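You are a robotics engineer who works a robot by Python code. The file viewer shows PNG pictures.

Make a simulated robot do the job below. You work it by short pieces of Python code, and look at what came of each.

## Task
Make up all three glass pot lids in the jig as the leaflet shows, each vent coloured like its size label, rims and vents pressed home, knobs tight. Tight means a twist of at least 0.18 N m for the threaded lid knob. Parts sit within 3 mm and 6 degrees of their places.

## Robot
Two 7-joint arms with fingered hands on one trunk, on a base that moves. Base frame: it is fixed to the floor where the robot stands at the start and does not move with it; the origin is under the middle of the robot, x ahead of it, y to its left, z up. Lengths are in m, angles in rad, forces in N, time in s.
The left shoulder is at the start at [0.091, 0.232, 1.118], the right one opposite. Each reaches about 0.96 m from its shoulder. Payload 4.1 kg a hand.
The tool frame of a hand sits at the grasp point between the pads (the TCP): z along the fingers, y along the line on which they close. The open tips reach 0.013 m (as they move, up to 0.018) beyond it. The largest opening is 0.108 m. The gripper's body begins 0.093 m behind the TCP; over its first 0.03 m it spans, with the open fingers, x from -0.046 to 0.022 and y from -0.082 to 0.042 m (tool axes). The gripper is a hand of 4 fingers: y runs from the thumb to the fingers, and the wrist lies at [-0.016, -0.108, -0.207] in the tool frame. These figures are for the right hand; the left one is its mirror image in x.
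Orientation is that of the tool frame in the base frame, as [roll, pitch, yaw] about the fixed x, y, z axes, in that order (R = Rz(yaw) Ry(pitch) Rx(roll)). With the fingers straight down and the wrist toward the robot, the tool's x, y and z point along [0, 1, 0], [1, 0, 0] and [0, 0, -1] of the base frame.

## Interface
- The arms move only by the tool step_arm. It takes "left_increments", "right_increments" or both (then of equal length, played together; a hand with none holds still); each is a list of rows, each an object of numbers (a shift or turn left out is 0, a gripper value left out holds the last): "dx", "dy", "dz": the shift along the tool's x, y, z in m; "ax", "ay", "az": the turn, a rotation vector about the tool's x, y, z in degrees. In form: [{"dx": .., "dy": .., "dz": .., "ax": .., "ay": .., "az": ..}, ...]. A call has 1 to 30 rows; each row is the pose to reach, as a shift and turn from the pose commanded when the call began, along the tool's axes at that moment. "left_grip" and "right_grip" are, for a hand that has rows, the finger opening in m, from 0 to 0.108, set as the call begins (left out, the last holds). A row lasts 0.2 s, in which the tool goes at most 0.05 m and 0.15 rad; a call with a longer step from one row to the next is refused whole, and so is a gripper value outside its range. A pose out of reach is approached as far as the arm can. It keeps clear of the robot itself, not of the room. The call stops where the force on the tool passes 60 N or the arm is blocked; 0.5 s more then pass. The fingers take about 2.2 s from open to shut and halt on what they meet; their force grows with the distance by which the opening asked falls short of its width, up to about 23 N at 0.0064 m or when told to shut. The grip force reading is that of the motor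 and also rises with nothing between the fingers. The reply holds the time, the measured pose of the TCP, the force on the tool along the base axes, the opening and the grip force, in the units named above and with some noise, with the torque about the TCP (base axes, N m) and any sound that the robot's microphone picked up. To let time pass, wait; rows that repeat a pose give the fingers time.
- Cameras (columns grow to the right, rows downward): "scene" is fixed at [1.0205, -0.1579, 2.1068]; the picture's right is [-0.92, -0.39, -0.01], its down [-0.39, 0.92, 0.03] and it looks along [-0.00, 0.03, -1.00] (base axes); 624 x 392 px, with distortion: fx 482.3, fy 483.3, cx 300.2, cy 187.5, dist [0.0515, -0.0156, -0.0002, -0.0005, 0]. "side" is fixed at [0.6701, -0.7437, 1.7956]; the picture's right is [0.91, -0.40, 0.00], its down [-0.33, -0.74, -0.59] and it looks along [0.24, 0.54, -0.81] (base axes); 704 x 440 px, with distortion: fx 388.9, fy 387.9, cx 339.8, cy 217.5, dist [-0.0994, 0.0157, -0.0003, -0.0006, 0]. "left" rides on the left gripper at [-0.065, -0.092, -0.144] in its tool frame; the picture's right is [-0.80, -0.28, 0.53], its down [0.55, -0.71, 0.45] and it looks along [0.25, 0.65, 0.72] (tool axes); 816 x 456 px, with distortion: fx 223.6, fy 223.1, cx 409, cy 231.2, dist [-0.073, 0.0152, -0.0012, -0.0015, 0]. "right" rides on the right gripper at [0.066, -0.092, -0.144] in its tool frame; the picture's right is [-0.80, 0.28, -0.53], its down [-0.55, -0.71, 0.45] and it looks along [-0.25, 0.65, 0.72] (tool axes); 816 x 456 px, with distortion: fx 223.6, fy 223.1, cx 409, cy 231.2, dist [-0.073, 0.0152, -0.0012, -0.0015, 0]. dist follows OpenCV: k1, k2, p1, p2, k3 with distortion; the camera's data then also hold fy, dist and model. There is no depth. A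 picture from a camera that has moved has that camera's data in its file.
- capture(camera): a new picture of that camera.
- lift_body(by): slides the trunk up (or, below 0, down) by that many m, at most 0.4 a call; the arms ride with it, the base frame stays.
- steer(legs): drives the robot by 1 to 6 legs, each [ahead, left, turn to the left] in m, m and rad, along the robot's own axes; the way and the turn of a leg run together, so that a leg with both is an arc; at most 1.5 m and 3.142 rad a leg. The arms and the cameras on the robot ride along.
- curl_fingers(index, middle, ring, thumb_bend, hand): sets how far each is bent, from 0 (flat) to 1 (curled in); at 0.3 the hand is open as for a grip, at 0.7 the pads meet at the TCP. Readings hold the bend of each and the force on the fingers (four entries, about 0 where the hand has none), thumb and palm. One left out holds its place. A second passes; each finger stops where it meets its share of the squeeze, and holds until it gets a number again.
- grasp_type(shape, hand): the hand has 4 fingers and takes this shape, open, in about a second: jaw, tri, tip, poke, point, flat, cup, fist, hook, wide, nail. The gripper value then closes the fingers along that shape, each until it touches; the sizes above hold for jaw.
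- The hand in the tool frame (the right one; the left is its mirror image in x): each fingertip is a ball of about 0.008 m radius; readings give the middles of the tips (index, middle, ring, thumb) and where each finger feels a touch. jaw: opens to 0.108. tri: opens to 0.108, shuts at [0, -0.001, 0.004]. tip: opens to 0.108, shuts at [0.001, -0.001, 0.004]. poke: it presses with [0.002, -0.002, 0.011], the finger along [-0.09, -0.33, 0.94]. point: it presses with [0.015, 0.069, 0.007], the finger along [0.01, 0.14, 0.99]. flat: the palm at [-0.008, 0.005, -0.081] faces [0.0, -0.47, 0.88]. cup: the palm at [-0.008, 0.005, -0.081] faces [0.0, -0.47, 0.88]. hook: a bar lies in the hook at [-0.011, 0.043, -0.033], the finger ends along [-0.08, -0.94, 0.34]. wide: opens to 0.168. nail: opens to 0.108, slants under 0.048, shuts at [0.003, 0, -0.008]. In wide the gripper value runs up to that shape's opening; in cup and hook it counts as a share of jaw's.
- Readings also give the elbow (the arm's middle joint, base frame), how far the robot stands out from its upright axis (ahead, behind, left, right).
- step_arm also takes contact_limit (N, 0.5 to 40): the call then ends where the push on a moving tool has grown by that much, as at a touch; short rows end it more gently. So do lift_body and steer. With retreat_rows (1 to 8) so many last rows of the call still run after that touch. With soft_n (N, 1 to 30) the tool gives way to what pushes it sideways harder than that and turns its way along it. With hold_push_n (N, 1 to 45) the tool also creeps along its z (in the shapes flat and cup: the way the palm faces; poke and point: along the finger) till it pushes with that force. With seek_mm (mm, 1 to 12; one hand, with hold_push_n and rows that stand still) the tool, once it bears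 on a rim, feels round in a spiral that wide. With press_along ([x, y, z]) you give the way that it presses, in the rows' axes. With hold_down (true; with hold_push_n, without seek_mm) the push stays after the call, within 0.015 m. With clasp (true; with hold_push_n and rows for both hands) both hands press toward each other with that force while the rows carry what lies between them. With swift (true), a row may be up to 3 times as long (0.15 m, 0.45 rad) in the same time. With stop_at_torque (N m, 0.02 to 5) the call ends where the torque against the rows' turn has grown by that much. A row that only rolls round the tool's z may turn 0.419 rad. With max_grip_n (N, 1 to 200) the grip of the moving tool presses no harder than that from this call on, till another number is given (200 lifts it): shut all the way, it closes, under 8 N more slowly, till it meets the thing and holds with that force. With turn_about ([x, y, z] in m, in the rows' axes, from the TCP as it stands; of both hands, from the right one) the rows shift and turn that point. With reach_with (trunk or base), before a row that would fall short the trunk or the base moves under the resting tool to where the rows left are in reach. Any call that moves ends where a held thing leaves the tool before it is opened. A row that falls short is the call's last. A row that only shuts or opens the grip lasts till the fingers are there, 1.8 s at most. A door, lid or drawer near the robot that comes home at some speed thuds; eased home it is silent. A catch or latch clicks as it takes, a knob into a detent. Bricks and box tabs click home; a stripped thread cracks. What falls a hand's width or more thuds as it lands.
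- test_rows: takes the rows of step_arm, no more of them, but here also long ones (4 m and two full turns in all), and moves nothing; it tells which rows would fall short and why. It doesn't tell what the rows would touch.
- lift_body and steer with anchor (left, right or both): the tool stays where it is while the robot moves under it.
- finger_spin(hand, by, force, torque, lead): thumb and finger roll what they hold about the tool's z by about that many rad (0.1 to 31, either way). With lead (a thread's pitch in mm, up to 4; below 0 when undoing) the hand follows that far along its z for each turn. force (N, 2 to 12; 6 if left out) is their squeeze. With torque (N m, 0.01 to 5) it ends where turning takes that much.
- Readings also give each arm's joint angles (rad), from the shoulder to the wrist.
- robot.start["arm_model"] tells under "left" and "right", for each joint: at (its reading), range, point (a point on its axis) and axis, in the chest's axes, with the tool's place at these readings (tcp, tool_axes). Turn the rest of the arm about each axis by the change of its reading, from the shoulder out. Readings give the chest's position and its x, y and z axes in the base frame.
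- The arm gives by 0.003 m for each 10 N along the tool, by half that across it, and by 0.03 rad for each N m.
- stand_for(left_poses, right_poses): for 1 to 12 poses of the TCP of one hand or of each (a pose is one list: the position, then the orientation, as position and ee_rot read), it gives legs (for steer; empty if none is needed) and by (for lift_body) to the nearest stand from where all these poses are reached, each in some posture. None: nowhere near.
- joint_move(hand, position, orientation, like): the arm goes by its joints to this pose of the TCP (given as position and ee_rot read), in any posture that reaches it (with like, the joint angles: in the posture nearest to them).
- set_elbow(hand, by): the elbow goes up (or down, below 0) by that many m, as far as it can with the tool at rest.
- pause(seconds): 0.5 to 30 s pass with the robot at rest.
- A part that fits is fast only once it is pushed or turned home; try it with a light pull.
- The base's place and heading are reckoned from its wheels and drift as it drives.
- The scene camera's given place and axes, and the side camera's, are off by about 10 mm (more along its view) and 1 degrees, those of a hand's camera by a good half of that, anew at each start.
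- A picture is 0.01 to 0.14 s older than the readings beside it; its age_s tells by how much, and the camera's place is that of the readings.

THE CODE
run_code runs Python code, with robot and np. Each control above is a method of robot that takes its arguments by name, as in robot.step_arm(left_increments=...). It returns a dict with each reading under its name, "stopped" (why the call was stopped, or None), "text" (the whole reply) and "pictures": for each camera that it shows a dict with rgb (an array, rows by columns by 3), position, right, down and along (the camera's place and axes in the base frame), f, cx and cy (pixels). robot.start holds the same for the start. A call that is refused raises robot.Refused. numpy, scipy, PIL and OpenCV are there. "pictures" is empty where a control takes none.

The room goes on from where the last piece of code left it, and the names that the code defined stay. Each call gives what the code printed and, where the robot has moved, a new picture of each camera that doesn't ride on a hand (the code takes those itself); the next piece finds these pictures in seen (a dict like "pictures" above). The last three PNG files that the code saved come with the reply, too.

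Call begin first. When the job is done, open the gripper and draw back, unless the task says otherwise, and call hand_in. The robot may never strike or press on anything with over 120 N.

Request:
begin()

```text
The code runs in /workdir/runs/start0.
time_s: 0.0
left_position: [0.6829, 0.09, 1.1344]
left_ee_rot: [3.141, -0.003, 1.571]
left_ft_force: [0.5, -0.2, -1.2]
left_wrist_torque: [-0.01, 0.02, -0.01]
left_gripper_width: 0.1074
left_gripper_force: 0.1
left_shape: jaw
left_bend: [0.3, 0.3, 0.3, 0.3]
left_finger forces: [0.0, 0.0, 0.0, 0.0, 0.1, 0.1]
left_fingertips: [[-0.0087, 0.061, 0.0035], [0.0102, 0.0624, 0.0043], [0.0279, 0.0616, -0.0001], [0.0074, -0.0609, 0.0024]]
left_joint angles: [1.77, 0.885, -1.094, 1.412, -1.81, 1.539, -2.243]
left_elbow: [0.4162, 0.3902, 1.2498]
right_position: [0.5455, -0.3969, 1.1783]
right_ee_rot: [-3.141, -0.003, 1.571]
right_ft_force: [0.3, -0.8, -0.3]
right_wrist_torque: [0.02, 0.01, 0.01]
right_gripper_width: 0.1075
right_gripper_force: 0.1
right_shape: jaw
right_bend: [0.3, 0.3, 0.3, 0.3]
right_finger forces: [0.0, 0.0, 0.0, 0.0, 0.0, 0.1]
right_fingertips: [[0.009, 0.0607, 0.0036], [-0.0103, 0.0615, 0.0037], [-0.0287, 0.0614, -0.0002], [-0.0071, -0.061, 0.0021]]
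right_joint angles: [1.189, 1.532, -0.391, 1.672, -1.618, 1.688, -2.697]
right_elbow: [0.23, -0.5828, 1.1877]
trunk travel left (down, up): [-0.6, 0.34]
robot x, y, heading: [0.0002, -0.0006, 0.0]
stands out: [0.765, 0.289, 0.462, 0.656]
chest position: [0.0051, -0.0018, 1.0932]
chest axes: [[1.0, 0.0, -0.0041], [0.0, 1.0, 0.0012], [0.0041, -0.0012, 1.0]]
at 0 s; pictures: scene, side
```

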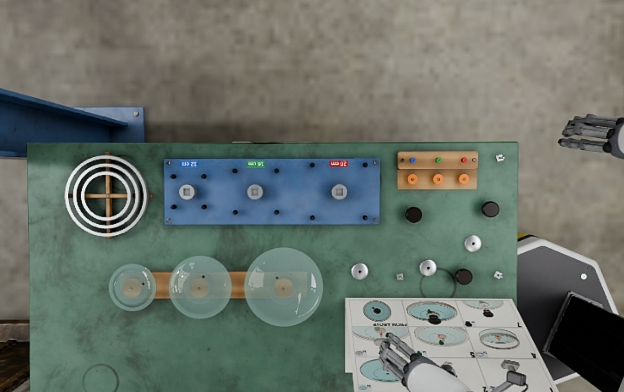

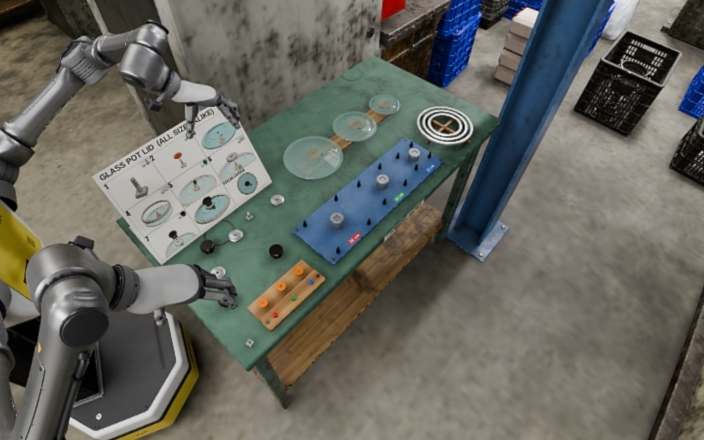

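```python
import numpy as np, cv2, time
from PIL import Image
print(robot.start.keys())
print({k:(v if k!='rgb' else v.shape) for k,v in robot.start['pictures']['scene'].items()})
print(robot.start['arm_model'])
def save(name,rgb,crop=None,s=1):
    im=rgb
    if crop is not None:
        x0,y0,x1,y1=crop; im=im[y0:y1,x0:x1]
    if s!=1: im=cv2.resize(im,None,fx=s,fy=s,interpolation=cv2.INTER_CUBIC)
    Image.fromarray(im).save(name)
L=robot.capture(camera='left'); R=robot.capture(camera='right')
print(L['text'])
print({k:(v if k!='rgb' else v.shape) for k,v in L['pictures']['left'].items()})
save('l.png',L['pictures']['left']['rgb'],s=1.5)
save('r.png',R['pictures']['right']['rgb'],s=1.5)
save('s.png',robot.start['pictures']['side']['rgb'],crop=(80,90,300,280),s=5)
```

```text
dict_keys(['stopped', 'text', 'time_s', 'left_position', 'left_ee_rot', 'left_ft_force', 'left_wrist_torque', 'left_gripper_width', 'left_gripper_force', 'left_shape', 'left_bend', 'left_finger forces', 'left_fingertips', 'left_joint angles', 'left_elbow', 'right_position', 'right_ee_rot', 'right_ft_force', 'right_wrist_torque', 'right_gripper_width', 'right_gripper_force', 'right_shape', 'right_bend', 'right_finger forces', 'right_fingertips', 'right_joint angles', 'right_elbow', 'trunk travel left (down, up)', 'robot x, y, heading', 'stands out', 'chest position', 'chest axes', 'pictures', 'arm_model'])
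{'position': array([ 1.0205, -0.1579,  2.1068]), 'right': array([-0.9209, -0.3897, -0.0081]), 'down': array([-0.3898,  0.9205,  0.028 ]), 'along': array([-0.0035,  0.0289, -0.9996]), 'f': 482.3, 'cx': 300.2, 'cy': 187.5, 'fy': 483.3, 'dist': array([ 0.0515, -0.0156, -0.0002, -0.0005,  0.    ]), 'model': 'radial', 'age_s': 0.045, 'rgb': (392, 624, 3)}
{'left': {'at': [1.76907, 0.88558, -1.09362, 1.41232, -1.80973, 1.53886, -2.2424], 'range': [[-1.15192, 2.96706], [-0.40143, 2.56563], [-2.56563, 2.56563], [0.03491, 2.51327], [-2.86234, 2.86234], [-2.00713, 2.00713], [-3.00197, 3.00197]], 'point': [[0.0655, 0.167, 0.0004], [0.0867, 0.2329, 0.0252], [0.1804, 0.288, 0.0623], [0.4113, 0.3893, 0.1586], [0.489, 0.326, 0.2045], [0.5638, 0.1098, 0.2529], [0.5972, 0.1098, 0.2092]], 'axis': [[0.0012, -0.9557, -0.2944], [-0.2009, -0.2886, 0.9362], [-0.8157, -0.4799, -0.323], [0.4276, -0.1242, -0.8954], [-0.5135, 0.7819, -0.3536], [0.6216, 0.623, 0.4748], [-0.6076, 0.001, 0.7942]], 'slides': [False, False, False, False, False, False, False], 'tcp': [0.6735, 0.0934, 0.0468], 'tool_axes': [[-0.0002, 1.0, -0.0014], [1.0, 0.0002, 0.0073], [0.0073, -0.0014, -1.0]]}, 'right': {'at': [1.18874, 1.53222, -0.39165, 1.67115, -1.61827, 1.68721, -2.69723], 'range': [[-1.15192, 2.96706], [-0.40143, 2.56563], [-2.56563, 2.56563], [0.03491, 2.51327], [-2.86234, 2.86234], [-2.00713, 2.00713], [-3.00197, 3.00197]], 'point': [[0.0655, -0.1643, 0.0008], [0.0856, -0.2339, 0.014], [0.121, -0.3415, 0.0327], [0.2247, -0.5822, 0.097], [0.3043, -0.5654, 0.1714], [0.4261, -0.4105, 0.2972], [0.4595, -0.4105, 0.2535]], 'axis': [[-0.0012, -0.955, 0.2967], [-0.3692, -0.2753, -0.8877], [0.3076, -0.9375, 0.1628], [-0.6697, -0.0917, 0.737], [0.6417, 0.428, 0.6364], [-0.3416, 0.9024, -0.2625], [0.6074, -0.0011, -0.7944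]], 'slides': [False, False, False, False, False, False, False], 'tcp': [0.5358, -0.3945, 0.091], 'tool_axes': [[-0.0001, 1.0, -0.0014], [1.0, 0.0001, 0.0071], [0.0071, -0.0014, -1.0]]}}
taken
{'position': array([0.5924, 0.0251, 1.2789]), 'right': array([-0.284 , -0.7978, -0.5318]), 'down': array([-0.7054,  0.5495, -0.4477]), 'along': array([ 0.6494,  0.248 , -0.7189]), 'f': 223.6, 'cx': 409.0, 'cy': 231.2, 'fy': 223.1, 'dist': array([-0.073 ,  0.0152, -0.0012, -0.0015,  0.    ]), 'model': 'radial', 'age_s': 0.028, 'rgb': (456, 816, 3)}
at 0 s; pictures: l.png, r.png, s.png
```

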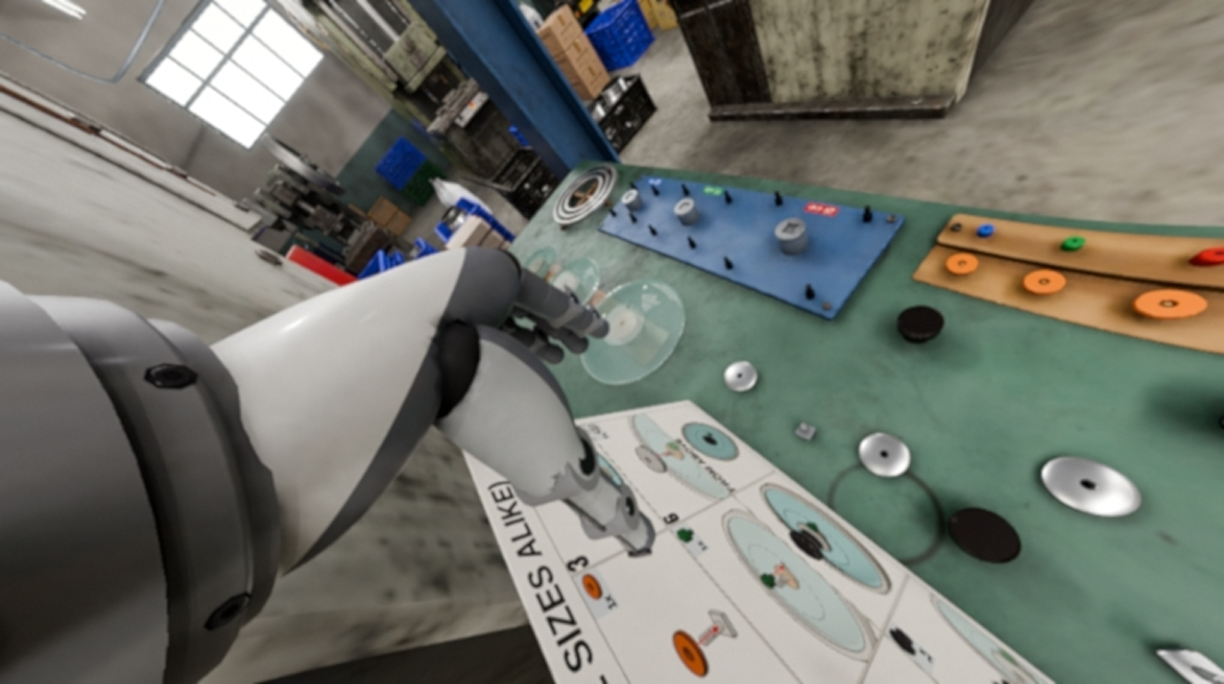

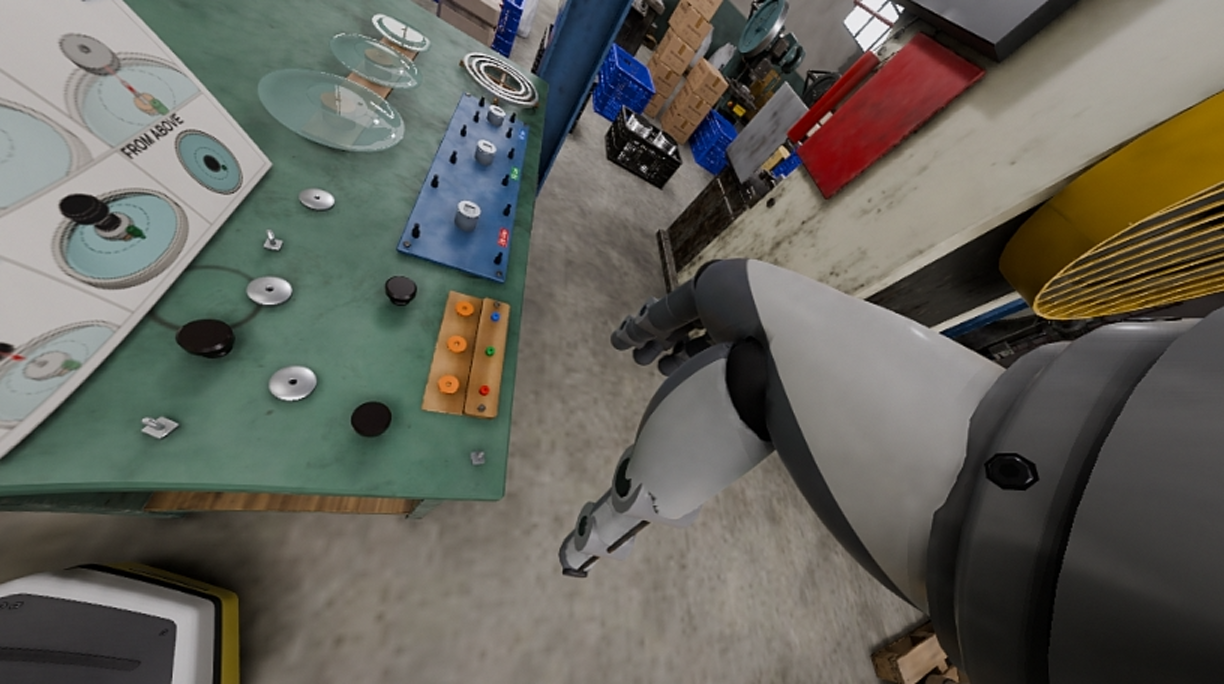

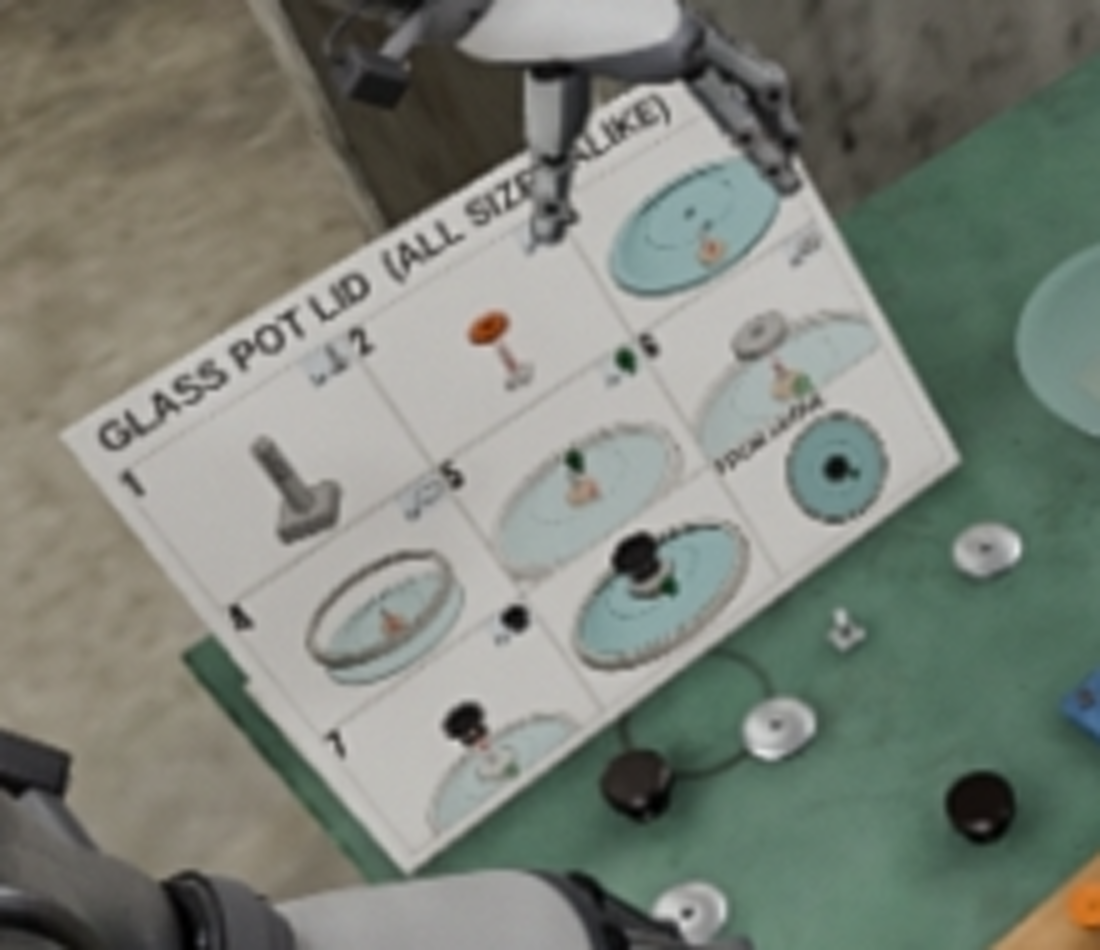

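```python
from scipy.spatial.transform import Rotation as Rot
from scipy.optimize import least_squares
np.set_printoptions(precision=4,suppress=True,linewidth=160)
def Kof(c): return np.array([[c['f'],0,c['cx']],[0,c['fy'],c['cy']],[0,0,1.]])
def Rof(c):
    M=np.stack([c['right'],c['down'],c['along']],1)
    u,s,vt=np.linalg.svd(M); return u@vt
def ray(c,uv):
    p=cv2.undistortPointsIter(np.array(uv,float).reshape(-1,1,2),Kof(c),np.array(c['dist'],float),None,None,(cv2.TERM_CRITERIA_COUNT|cv2.TERM_CRITERIA_EPS,100,1e-10)).reshape(-1,2)
    d=np.c_[p,np.ones(len(p))]@Rof(c).T
    d/=np.linalg.norm(d,axis=1)[:,None]
    return d[0] if np.ndim(uv)==1 else d
def onz(c,uv,z):
    d=ray(c,uv); o=np.array(c['position'])
    t=(z-o[2])/d[...,2]
    return o+d*np.expand_dims(t,-1)
def proj(c,P):
    P=np.array(P,float); one=P.ndim==1
    Q=(P.reshape(-1,3)-c['position'])@Rof(c)
    uv,_=cv2.projectPoints(Q.reshape(-1,1,3),np.zeros(3),np.zeros(3),Kof(c),np.array(c['dist'],float))
    uv=uv.reshape(-1,2)
    return uv[0] if one else uv
def tri(obs):
    A=np.zeros((3,3));b=np.zeros(3)
    for c,uv in obs:
        d=ray(c,uv);M=np.eye(3)-np.outer(d,d);A+=M;b+=M@c['position']
    P=np.linalg.solve(A,b)
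    return P,[float(np.round(np.linalg.norm(np.cross(P-c['position'],ray(c,uv))),4)) for c,uv in obs]
S0=robot.start['pictures']['scene'];D0=robot.start['pictures']['side'];L0=L['pictures']['left'];R0=R['pictures']['right']
save('a.png',S0['rgb'],crop=(20,130,340,350),s=4)
save('b.png',S0['rgb'],crop=(280,130,560,350),s=4)
save('c.png',D0['rgb'],crop=(180,80,500,370),s=4)
for n,a,b in [('knob',(413,214),(276,251)),('post20',(339,191),(337,218)),('post12',(187,191),(414,152)),('cover',(360,271),(277,200)),('screwcorner',(500,158),(249,343)),('corner',(517,143),(248,371))]:
    print(n,tri([(S0,a),(D0,b)]))
```

```text
knob (array([ 0.7297, -0.1729,  0.8858]), [0.0019, 0.0019])
post20 (array([ 0.9233, -0.1524,  0.9052]), [0.0008, 0.0008])
post12 (array([ 1.2711, -0.0007,  0.891 ]), [0.0051, 0.0051])
cover (array([0.7917, 0.0154, 0.8617]), [0.0022, 0.0022])
screwcorner (array([ 0.5869, -0.3873,  0.8815]), [0.0037, 0.0037])
corner (array([ 0.5606, -0.4428,  0.8649]), [0.0072, 0.0072])
at 0 s; pictures: a.png, b.png, c.png
```

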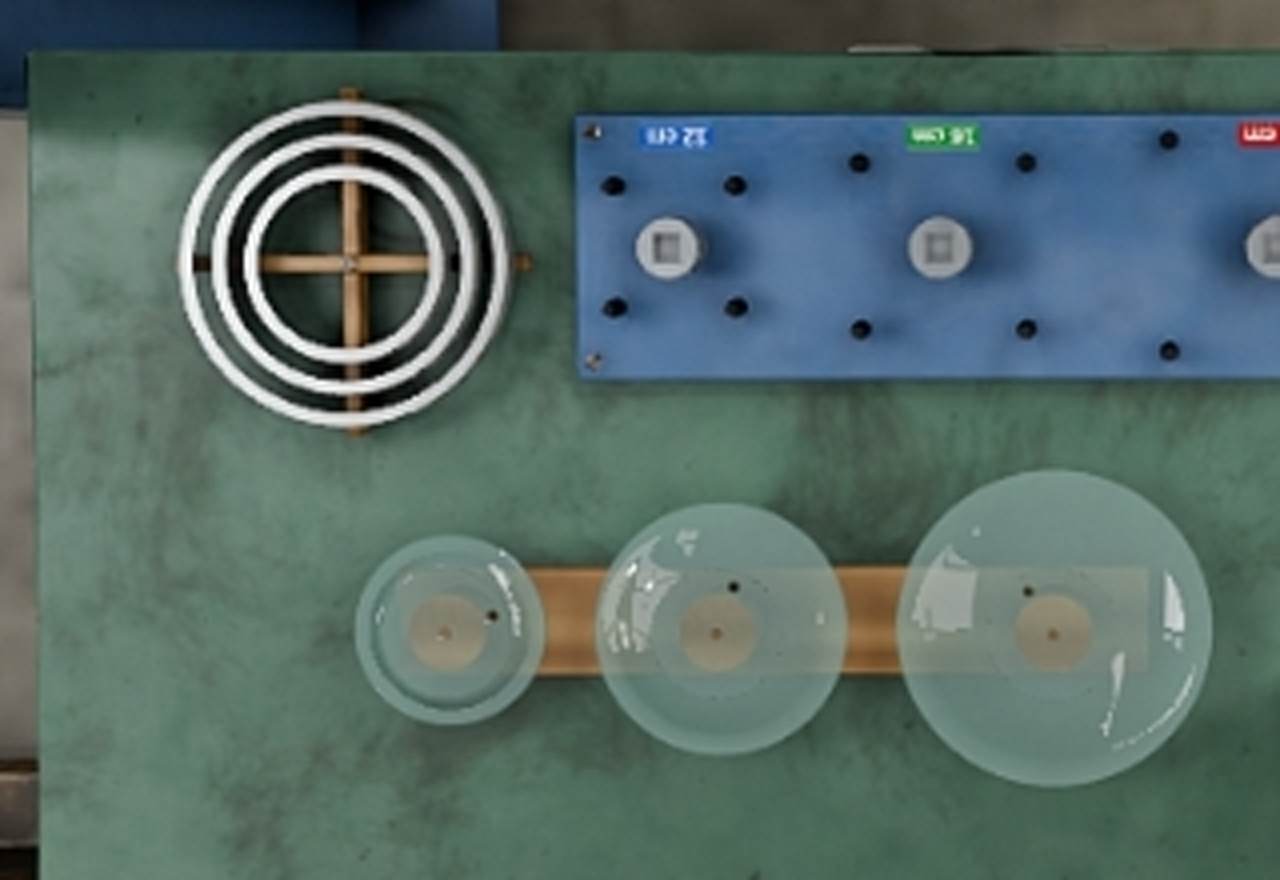

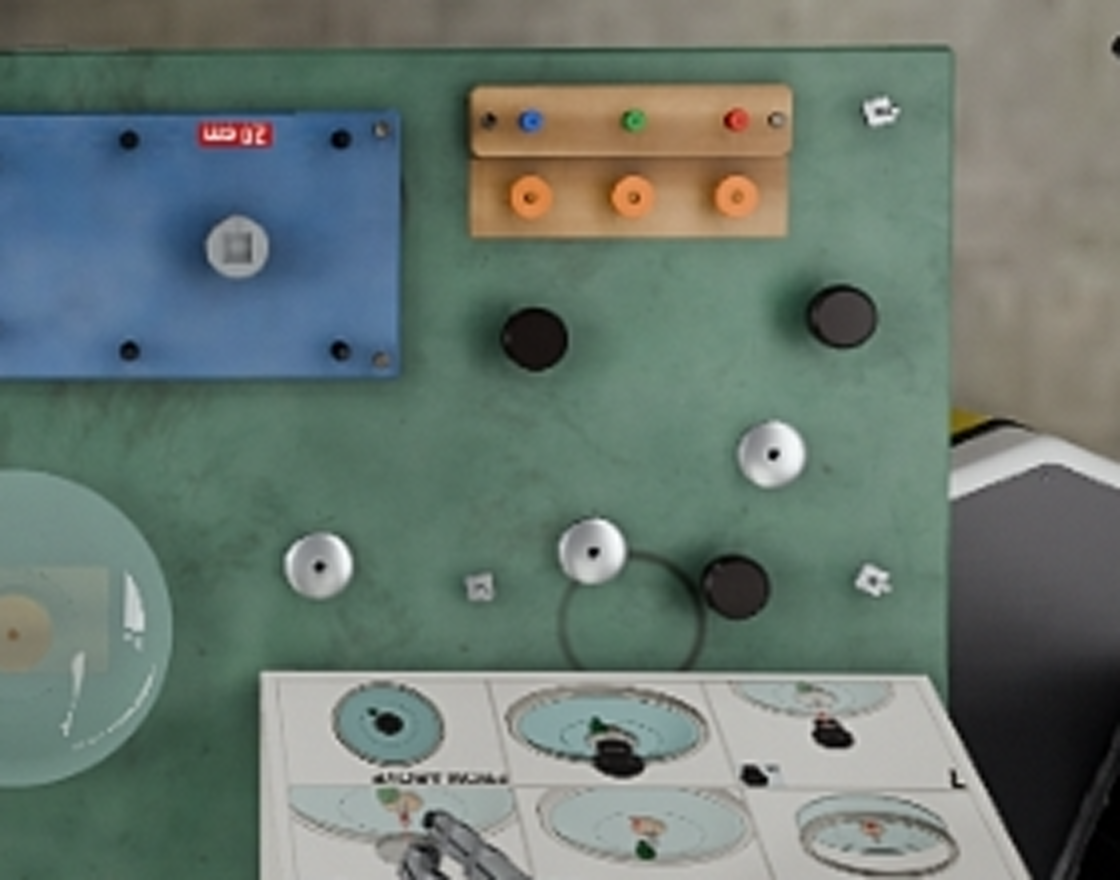

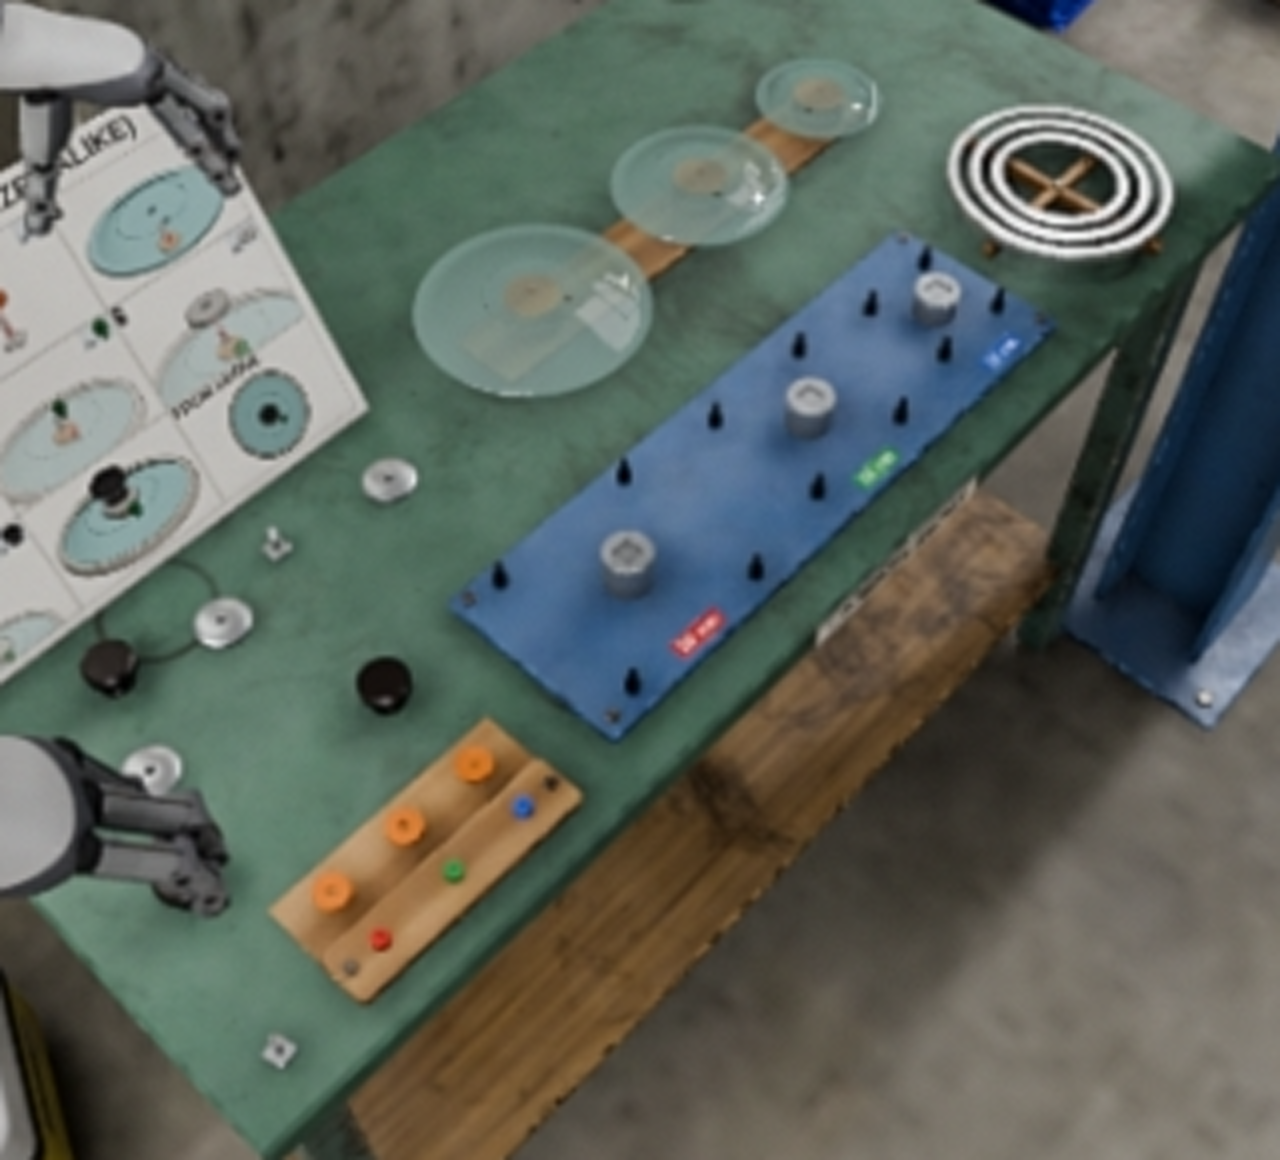

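```python
def ortho(c,z,x0,x1,y0,y1,res,ex=np.array([1.,0,0]),ey=np.array([0,1.,0]),o=np.zeros(3),maxr=2.6,interp=cv2.INTER_CUBIC):
    xs=np.arange(x0,x1,res); ys=np.arange(y1,y0,-res)
    X,Y=np.meshgrid(xs,ys)
    P=o+X[...,None]*ex+Y[...,None]*ey; P[...,2]=z
    Q=(P-c['position'])@Rof(c)
    zz=np.maximum(Q[...,2],1e-6); x=Q[...,0]/zz;y=Q[...,1]/zz
    k1,k2,p1,p2,k3=c['dist'];r2=x*x+y*y
    ok=(Q[...,2]>0)&(r2<maxr**2)
    r2=np.minimum(r2,50);x=np.clip(x,-8,8);y=np.clip(y,-8,8)
    f=1+k1*r2+k2*r2*r2+k3*r2**3
    xd=x*f+2*p1*x*y+p2*(r2+2*x*x); yd=y*f+p1*(r2+2*y*y)+2*p2*x*y
    U=np.where(ok,c['f']*xd+c['cx'],-10).astype(np.float32);V=np.where(ok,c['fy']*yd+c['cy'],-10).astype(np.float32)
    return cv2.remap(c['rgb'],U,V,interp)
def grid(im,x0,x1,y0,y1,res,step,col=(255,255,0)):
    im=im.copy()
    for x in np.arange(np.ceil(x0/step)*step,x1,step):
        u=int(round((x-x0)/res)); cv2.line(im,(u,0),(u,im.shape[0]),col,1); cv2.putText(im,'%.3g'%round(x,4),(u+2,12),0,0.4,col,1)
    for y in np.arange(np.ceil(y0/step)*step,y1,step):
        v=int(round((y1-y)/res)); cv2.line(im,(0,v),(im.shape[1],v),col,1); cv2.putText(im,'%.3g'%round(y,4),(2,v-2),0,0.4,col,1)
    return im
B=(-0.6,3.0,-2.4,1.0,0.006)
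ims=[grid(ortho(c,0,*B),*B,0.5) for c in (S0,D0,L0,R0)]
save('a.png',np.vstack([np.hstack(ims[:2]),np.hstack(ims[2:])]))
```

```text
at 0 s; pictures: a.png
```

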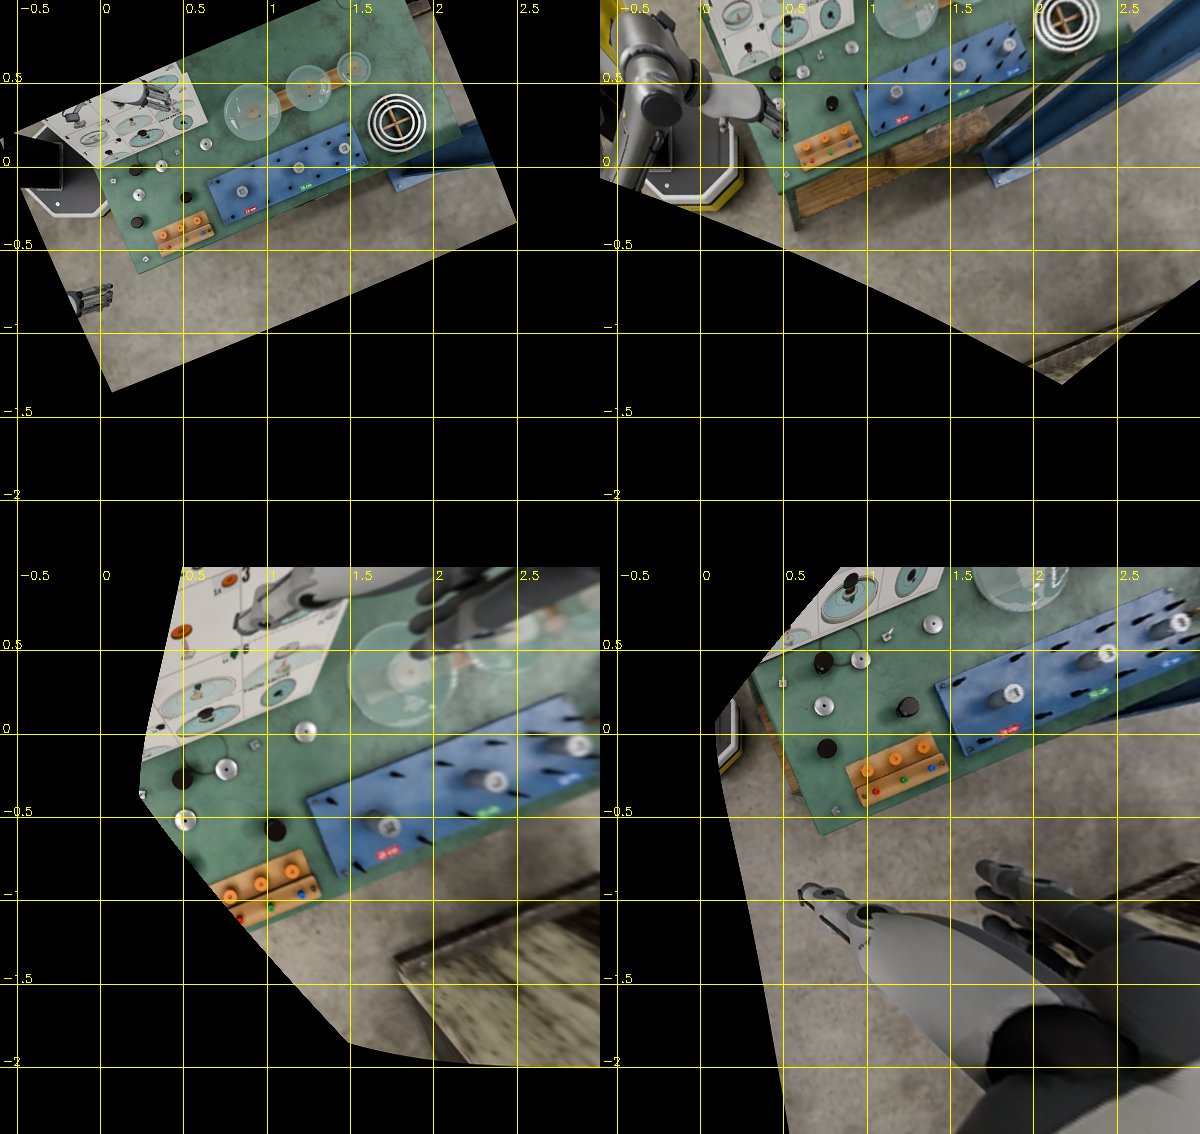

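```python
last=robot.start
def upd(r):
    global last
    if 'left_position' in r: last=r
    return r
def pose(h,r=None):
    r=r or last
    return np.array(r[h+'_position'],float),Rot.from_euler('xyz',r[h+'_ee_rot']).as_matrix()
def rowsto(p0,R0_,p1,R1,step=0.04,astep=0.13,nmin=1):
    d=R0_.T@(np.array(p1)-p0); rv=Rot.from_matrix(R0_.T@R1).as_rotvec()
    n=int(max(nmin,np.ceil(np.linalg.norm(d)/step),np.ceil(np.linalg.norm(rv)/astep)))
    return [mkrow(d*(i+1)/n,rv*(i+1)/n) for i in range(n)]
def mkrow(d,rv=(0,0,0)):
    a=np.degrees(rv)
    return dict(dx=float(d[0]),dy=float(d[1]),dz=float(d[2]),ax=float(a[0]),ay=float(a[1]),az=float(a[2]))
def brief(h,r=None):
    r=r or last
    print(h,'t',r['time_s'],'p',r[h+'_position'],'rot',r[h+'_ee_rot'],'F',r[h+'_ft_force'],'T',r[h+'_wrist_torque'],'w',r[h+'_gripper_width'],'gf',r[h+'_gripper_force'],'stop',r['stopped'])
def step(h,rows,grip=None,**kw):
    a={h+'_increments':rows}
    if grip is not None: a[h+'_grip']=float(grip)
    return upd(robot.step_arm(**a,**kw))
def move(h,p1=None,R1=None,grip=None,step_=0.04,astep=0.13,quiet=False,**kw):
    p0,Rr=pose(h)
    if p1 is None:p1=p0
    if R1 is None:R1=Rr
    rows=rowsto(p0,Rr,p1,R1,step_,astep)
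    while len(rows)>30:
        r=step(h,rows[:30],grip,**kw)
        if r['stopped']: brief(h); return r
        p0,Rr=pose(h); rows=rowsto(p0,Rr,p1,R1,step_,astep)
    r=step(h,rows,grip,**kw)
    if not quiet or r['stopped']: brief(h)
    return r
def Rz(a): return Rot.from_euler('z',a,degrees=True).as_matrix()
def Rx(a): return Rot.from_euler('x',a,degrees=True).as_matrix()
def Ry(a): return Rot.from_euler('y',a,degrees=True).as_matrix()
RD=np.array([[0,1,0],[1,0,0],[0,0,-1.]]).T
def down(yaw): return Rz(yaw)@RD   # tool y points at heading yaw
def cap(c):
    r=robot.capture(camera=c); return r['pictures'][c]
r=upd(robot.lift_body(by=0.15)); print(r['text'])
r=move('right',[0.42,-0.5,1.32],down(-80)); print(r['text']); print(r['pictures'].keys())
c1=cap('right')
save('a.png',c1['rgb'],s=1.5)
B=(-1.5,2.1,-2.4,1.0,0.005)
save('b.png',grid(ortho(c1,0,*B),*B,0.5))
```

```text
time_s: 2.4
left_position: [0.6822, 0.0915, 1.2836]
left_ee_rot: [3.141, -0.003, 1.571]
left_ft_force: [0.5, 0.0, -0.5]
left_wrist_torque: [-0.02, 0.06, 0.0]
left_gripper_width: 0.1074
left_gripper_force: 0.1
left_shape: jaw
left_bend: [0.3, 0.3, 0.3, 0.3]
left_finger forces: [0.0, 0.0, 0.0, 0.0, 0.0, 0.0]
left_fingertips: [[-0.0087, 0.061, 0.0035], [0.0102, 0.0624, 0.0043], [0.0279, 0.0616, -0.0001], [0.0074, -0.0609, 0.0024]]
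left_joint angles: [1.768, 0.885, -1.091, 1.414, -1.812, 1.543, -2.243]
left_elbow: [0.417, 0.388, 1.4007]
right_position: [0.5463, -0.3966, 1.3278]
right_ee_rot: [-3.141, -0.003, 1.571]
right_ft_force: [1.4, 0.2, 0.9]
right_wrist_torque: [-0.05, 0.02, -0.01]
right_gripper_width: 0.1075
right_gripper_force: 0.0
right_shape: jaw
right_bend: [0.3, 0.3, 0.3, 0.3]
right_finger forces: [0.1, 0.0, 0.0, 0.0, 0.0, 0.1]
right_fingertips: [[0.009, 0.0607, 0.0036], [-0.0103, 0.0615, 0.0037], [-0.0287, 0.0614, -0.0002], [-0.0071, -0.061, 0.0021]]
right_joint angles: [1.187, 1.529, -0.387, 1.672, -1.62, 1.689, -2.697]
right_elbow: [0.2299, -0.5869, 1.3394]
trunk travel left (down, up): [-0.75, 0.19]
robot x, y, heading: [0.0002, -0.0006, 0.0]
stands out: [0.765, 0.289, 0.462, 0.657]
chest position: [0.0077, -0.0009, 1.2434]
chest axes: [[1.0, 0.0, -0.0044], [0.0, 1.0, 0.0013], [0.0044, -0.0013, 1.0]]
right t 5.5 p [0.418, -0.5025, 1.3196] rot [3.137, -0.005, 0.173] F [-0.3, -0.7, 0.1] T [-0.03, -0.01, -0.02] w 0.1075 gf 0.0 stop None
time_s: 5.5
left_position: [0.6821, 0.0915, 1.2835]
left_ee_rot: [3.141, -0.003, 1.571]
left_ft_force: [1.0, -0.7, -0.8]
left_wrist_torque: [0.02, -0.02, 0.0]
left_gripper_width: 0.1074
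left_gripper_force: 0.0
left_shape: jaw
left_bend: [0.3, 0.3, 0.3, 0.3]
left_finger forces: [0.0, 0.0, 0.0, 0.0, 0.1, 0.0]
left_fingertips: [[-0.0087, 0.061, 0.0035], [0.0102, 0.0624, 0.0043], [0.0279, 0.0616, -0.0001], [0.0074, -0.0609, 0.0024]]
left_joint angles: [1.766, 0.885, -1.091, 1.412, -1.812, 1.541, -2.243]
left_elbow: [0.417, 0.388, 1.4007]
right_position: [0.418, -0.5025, 1.3196]
right_ee_rot: [3.137, -0.005, 0.173]
right_ft_force: [-0.3, -0.7, 0.1]
right_wrist_torque: [-0.03, -0.01, -0.02]
right_gripper_width: 0.1075
right_gripper_force: 0.0
right_shape: jaw
right_bend: [0.3, 0.3, 0.3, 0.3]
right_finger forces: [0.1, 0.1, 0.0, 0.0, 0.0, 0.1]
right_fingertips: [[0.009, 0.0607, 0.0036], [-0.0103, 0.0615, 0.0037], [-0.0287, 0.0614, -0.0002], [-0.0071, -0.061, 0.0021]]
right_joint angles: [2.936, 1.777, -2.416, 1.864, -1.71, 2.03, -1.504]
right_elbow: [0.1081, -0.5735, 1.4465]
right joints allow a turn about the tool's z of: [0.175, -1.396]
trunk travel left (down, up): [-0.75, 0.19]
robot x, y, heading: [0.0002, -0.0006, 0.0]
stands out: [0.765, 0.289, 0.462, 0.656]
chest position: [0.0041, -0.0014, 1.2436]
chest axes: [[1.0, -0.0001, -0.0038], [0.0001, 1.0, 0.0013], [0.0038, -0.0013, 1.0]]
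dict_keys([])
at 6 s; pictures: scene, side, a.png, b.png
```

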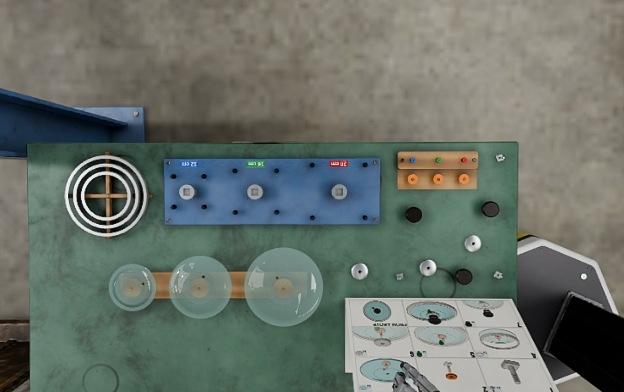

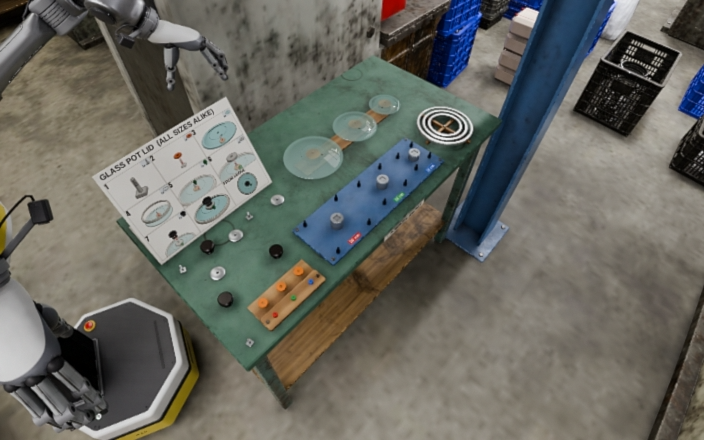

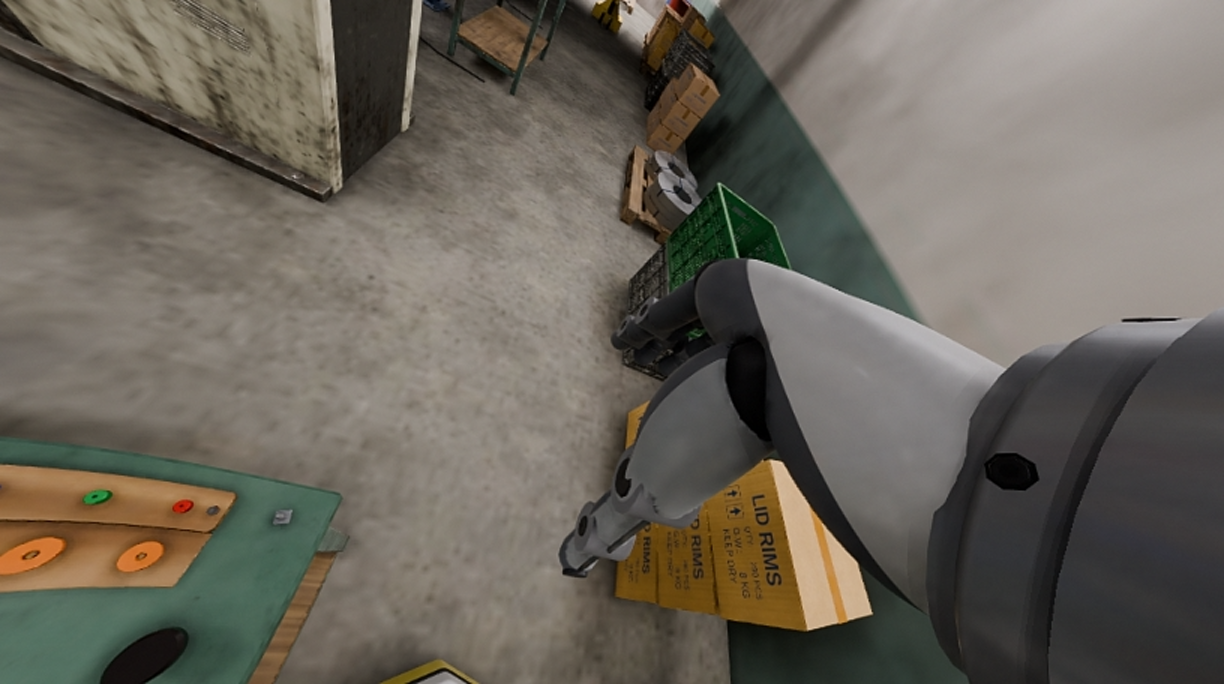

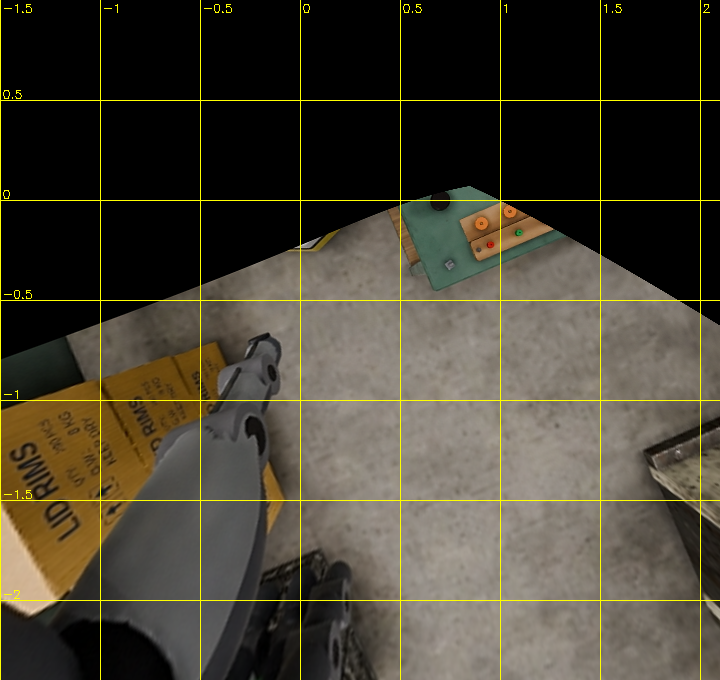

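```python
r=upd(robot.joint_move(hand='right',position=[0.55,-0.22,1.33],orientation=[3.141,0,1.571],like=[1.77,0.885,-1.094,1.412,-1.81,1.539,-2.243]))
brief('right');print(r['right_joint angles'],r['right_elbow'],r['stands out'])
move('left',[0.55,0.2,1.33],down(0))
r=upd(robot.steer(legs=[[0.0,-0.35,0],[0.35,-0.78,0]]))
print(r['stopped'],r['robot x, y, heading'],r['stands out'])
c1=cap('right');c2=cap('left')
save('a.png',np.vstack([c1['rgb'],c2['rgb']]))
```

```text
right t 8.9 p [0.5505, -0.2188, 1.3311] rot [3.14, -0.002, 1.569] F [-0.2, 0.1, -0.5] T [-0.02, 0.0, -0.03] w 0.1075 gf 0.0 stop None
[1.731, 1.318, -0.942, 1.813, -1.604, 1.649, -2.239] [0.3094, -0.5128, 1.4114] [0.765, 0.289, 0.463, 0.59]
left t 11.1 p [0.549, 0.2011, 1.3319] rot [3.141, -0.003, 1.571] F [0.9, 0.2, -0.4] T [-0.03, -0.01, 0.0] w 0.1074 gf 0.1 stop None
None [0.353, -1.1266, -0.017] [0.631, 0.289, 0.579, 0.588]
at 18 s; pictures: scene, side, a.png
```

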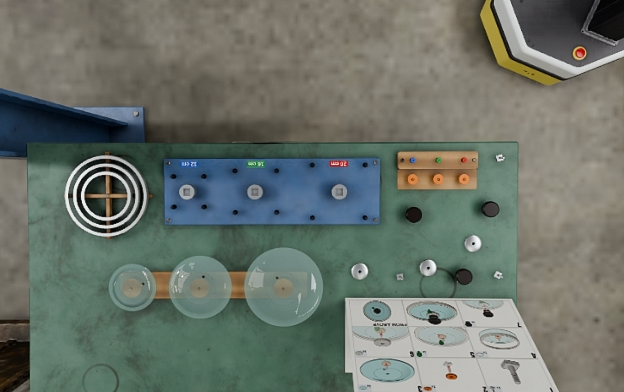

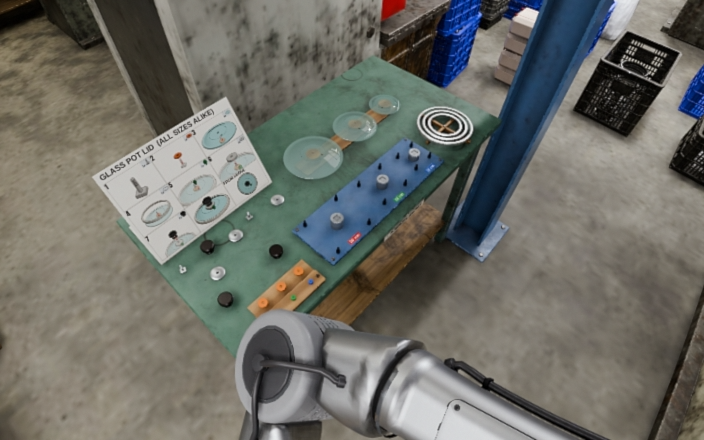

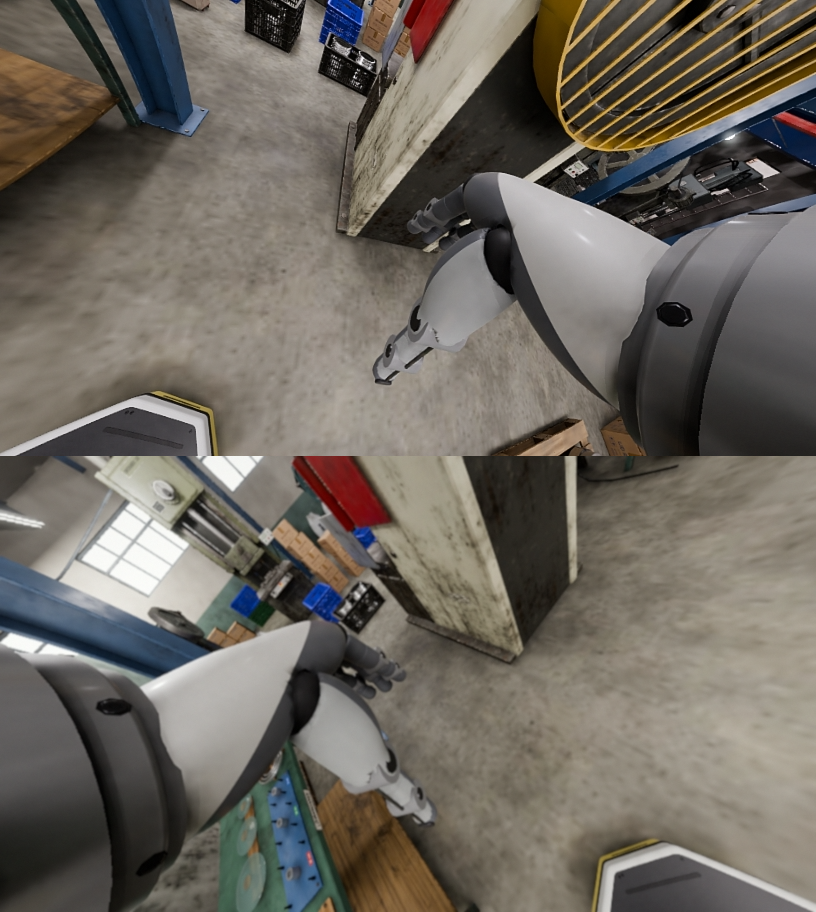

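```python
TH=np.radians(22.94)
U=np.array([np.cos(TH),np.sin(TH),0]);V=np.array([-np.sin(TH),np.cos(TH),0]);Z=np.array([0,0,1.])
O=onz(S0,(518,142),0.86);O[2]=0;print(O)
def T(p): p=np.array(p,float)-O; return np.stack([p@U,p@V,p[...,2]],-1)
def W(u,v=None,z=None):
    if v is None: u,v,z=u
    return O+u*U+v*V+z*Z
def legto(u,v,head=None):
    x,y,h=last['robot x, y, heading']; d=W(u,v,0)[:2]-[x,y]
    a=np.cos(h)*d[0]+np.sin(h)*d[1]; l=-np.sin(h)*d[0]+np.cos(h)*d[1]
    return [float(a),float(l),0.0]
print('pillar',T(onz(S0,[(145,107),(145,142),(110,120)],0)))
r=upd(robot.steer(legs=[legto(-0.25,-0.52)])); print(r['stopped'],r['robot x, y, heading'])
r=upd(robot.steer(legs=[[0,0,float(TH+np.pi/2-last['robot x, y, heading'][2])]])); print(r['stopped'],r['robot x, y, heading'])
r=upd(robot.steer(legs=[legto(0.35,-0.50)])); print(r['stopped'],r['robot x, y, heading'],r['stands out'])
brief('left');brief('right')
c1=cap('right');c2=cap('left')
save('a.png',c1['rgb'],s=1.5);save('b.png',c2['rgb'],s=1.5)
```

```text
[ 0.5505 -0.4445  0.    ]
pillar [[ 1.2337 -0.2082  0.    ]
 [ 1.2357 -0.0574  0.    ]
 [ 1.3847 -0.1517  0.    ]]
None [0.5182, -1.0182, -0.017]
None [0.5223, -1.0198, 1.956]
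None [1.0648, -0.7628, 1.956] [0.632, 0.289, 0.579, 0.587]
left t 28.6 p [0.6714, -0.3314, 1.3308] rot [-3.139, 0.003, -2.753] F [-0.2, 0.6, 0.1] T [0.02, -0.01, -0.01] w 0.1074 gf 0.0 stop None
right t 28.6 p [1.0605, -0.1714, 1.3302] rot [3.139, -0.001, -2.754] F [0.5, -0.6, 0.6] T [0.03, -0.02, 0.0] w 0.1075 gf 0.2 stop None
at 29 s; pictures: scene, side, a.png, b.png
```

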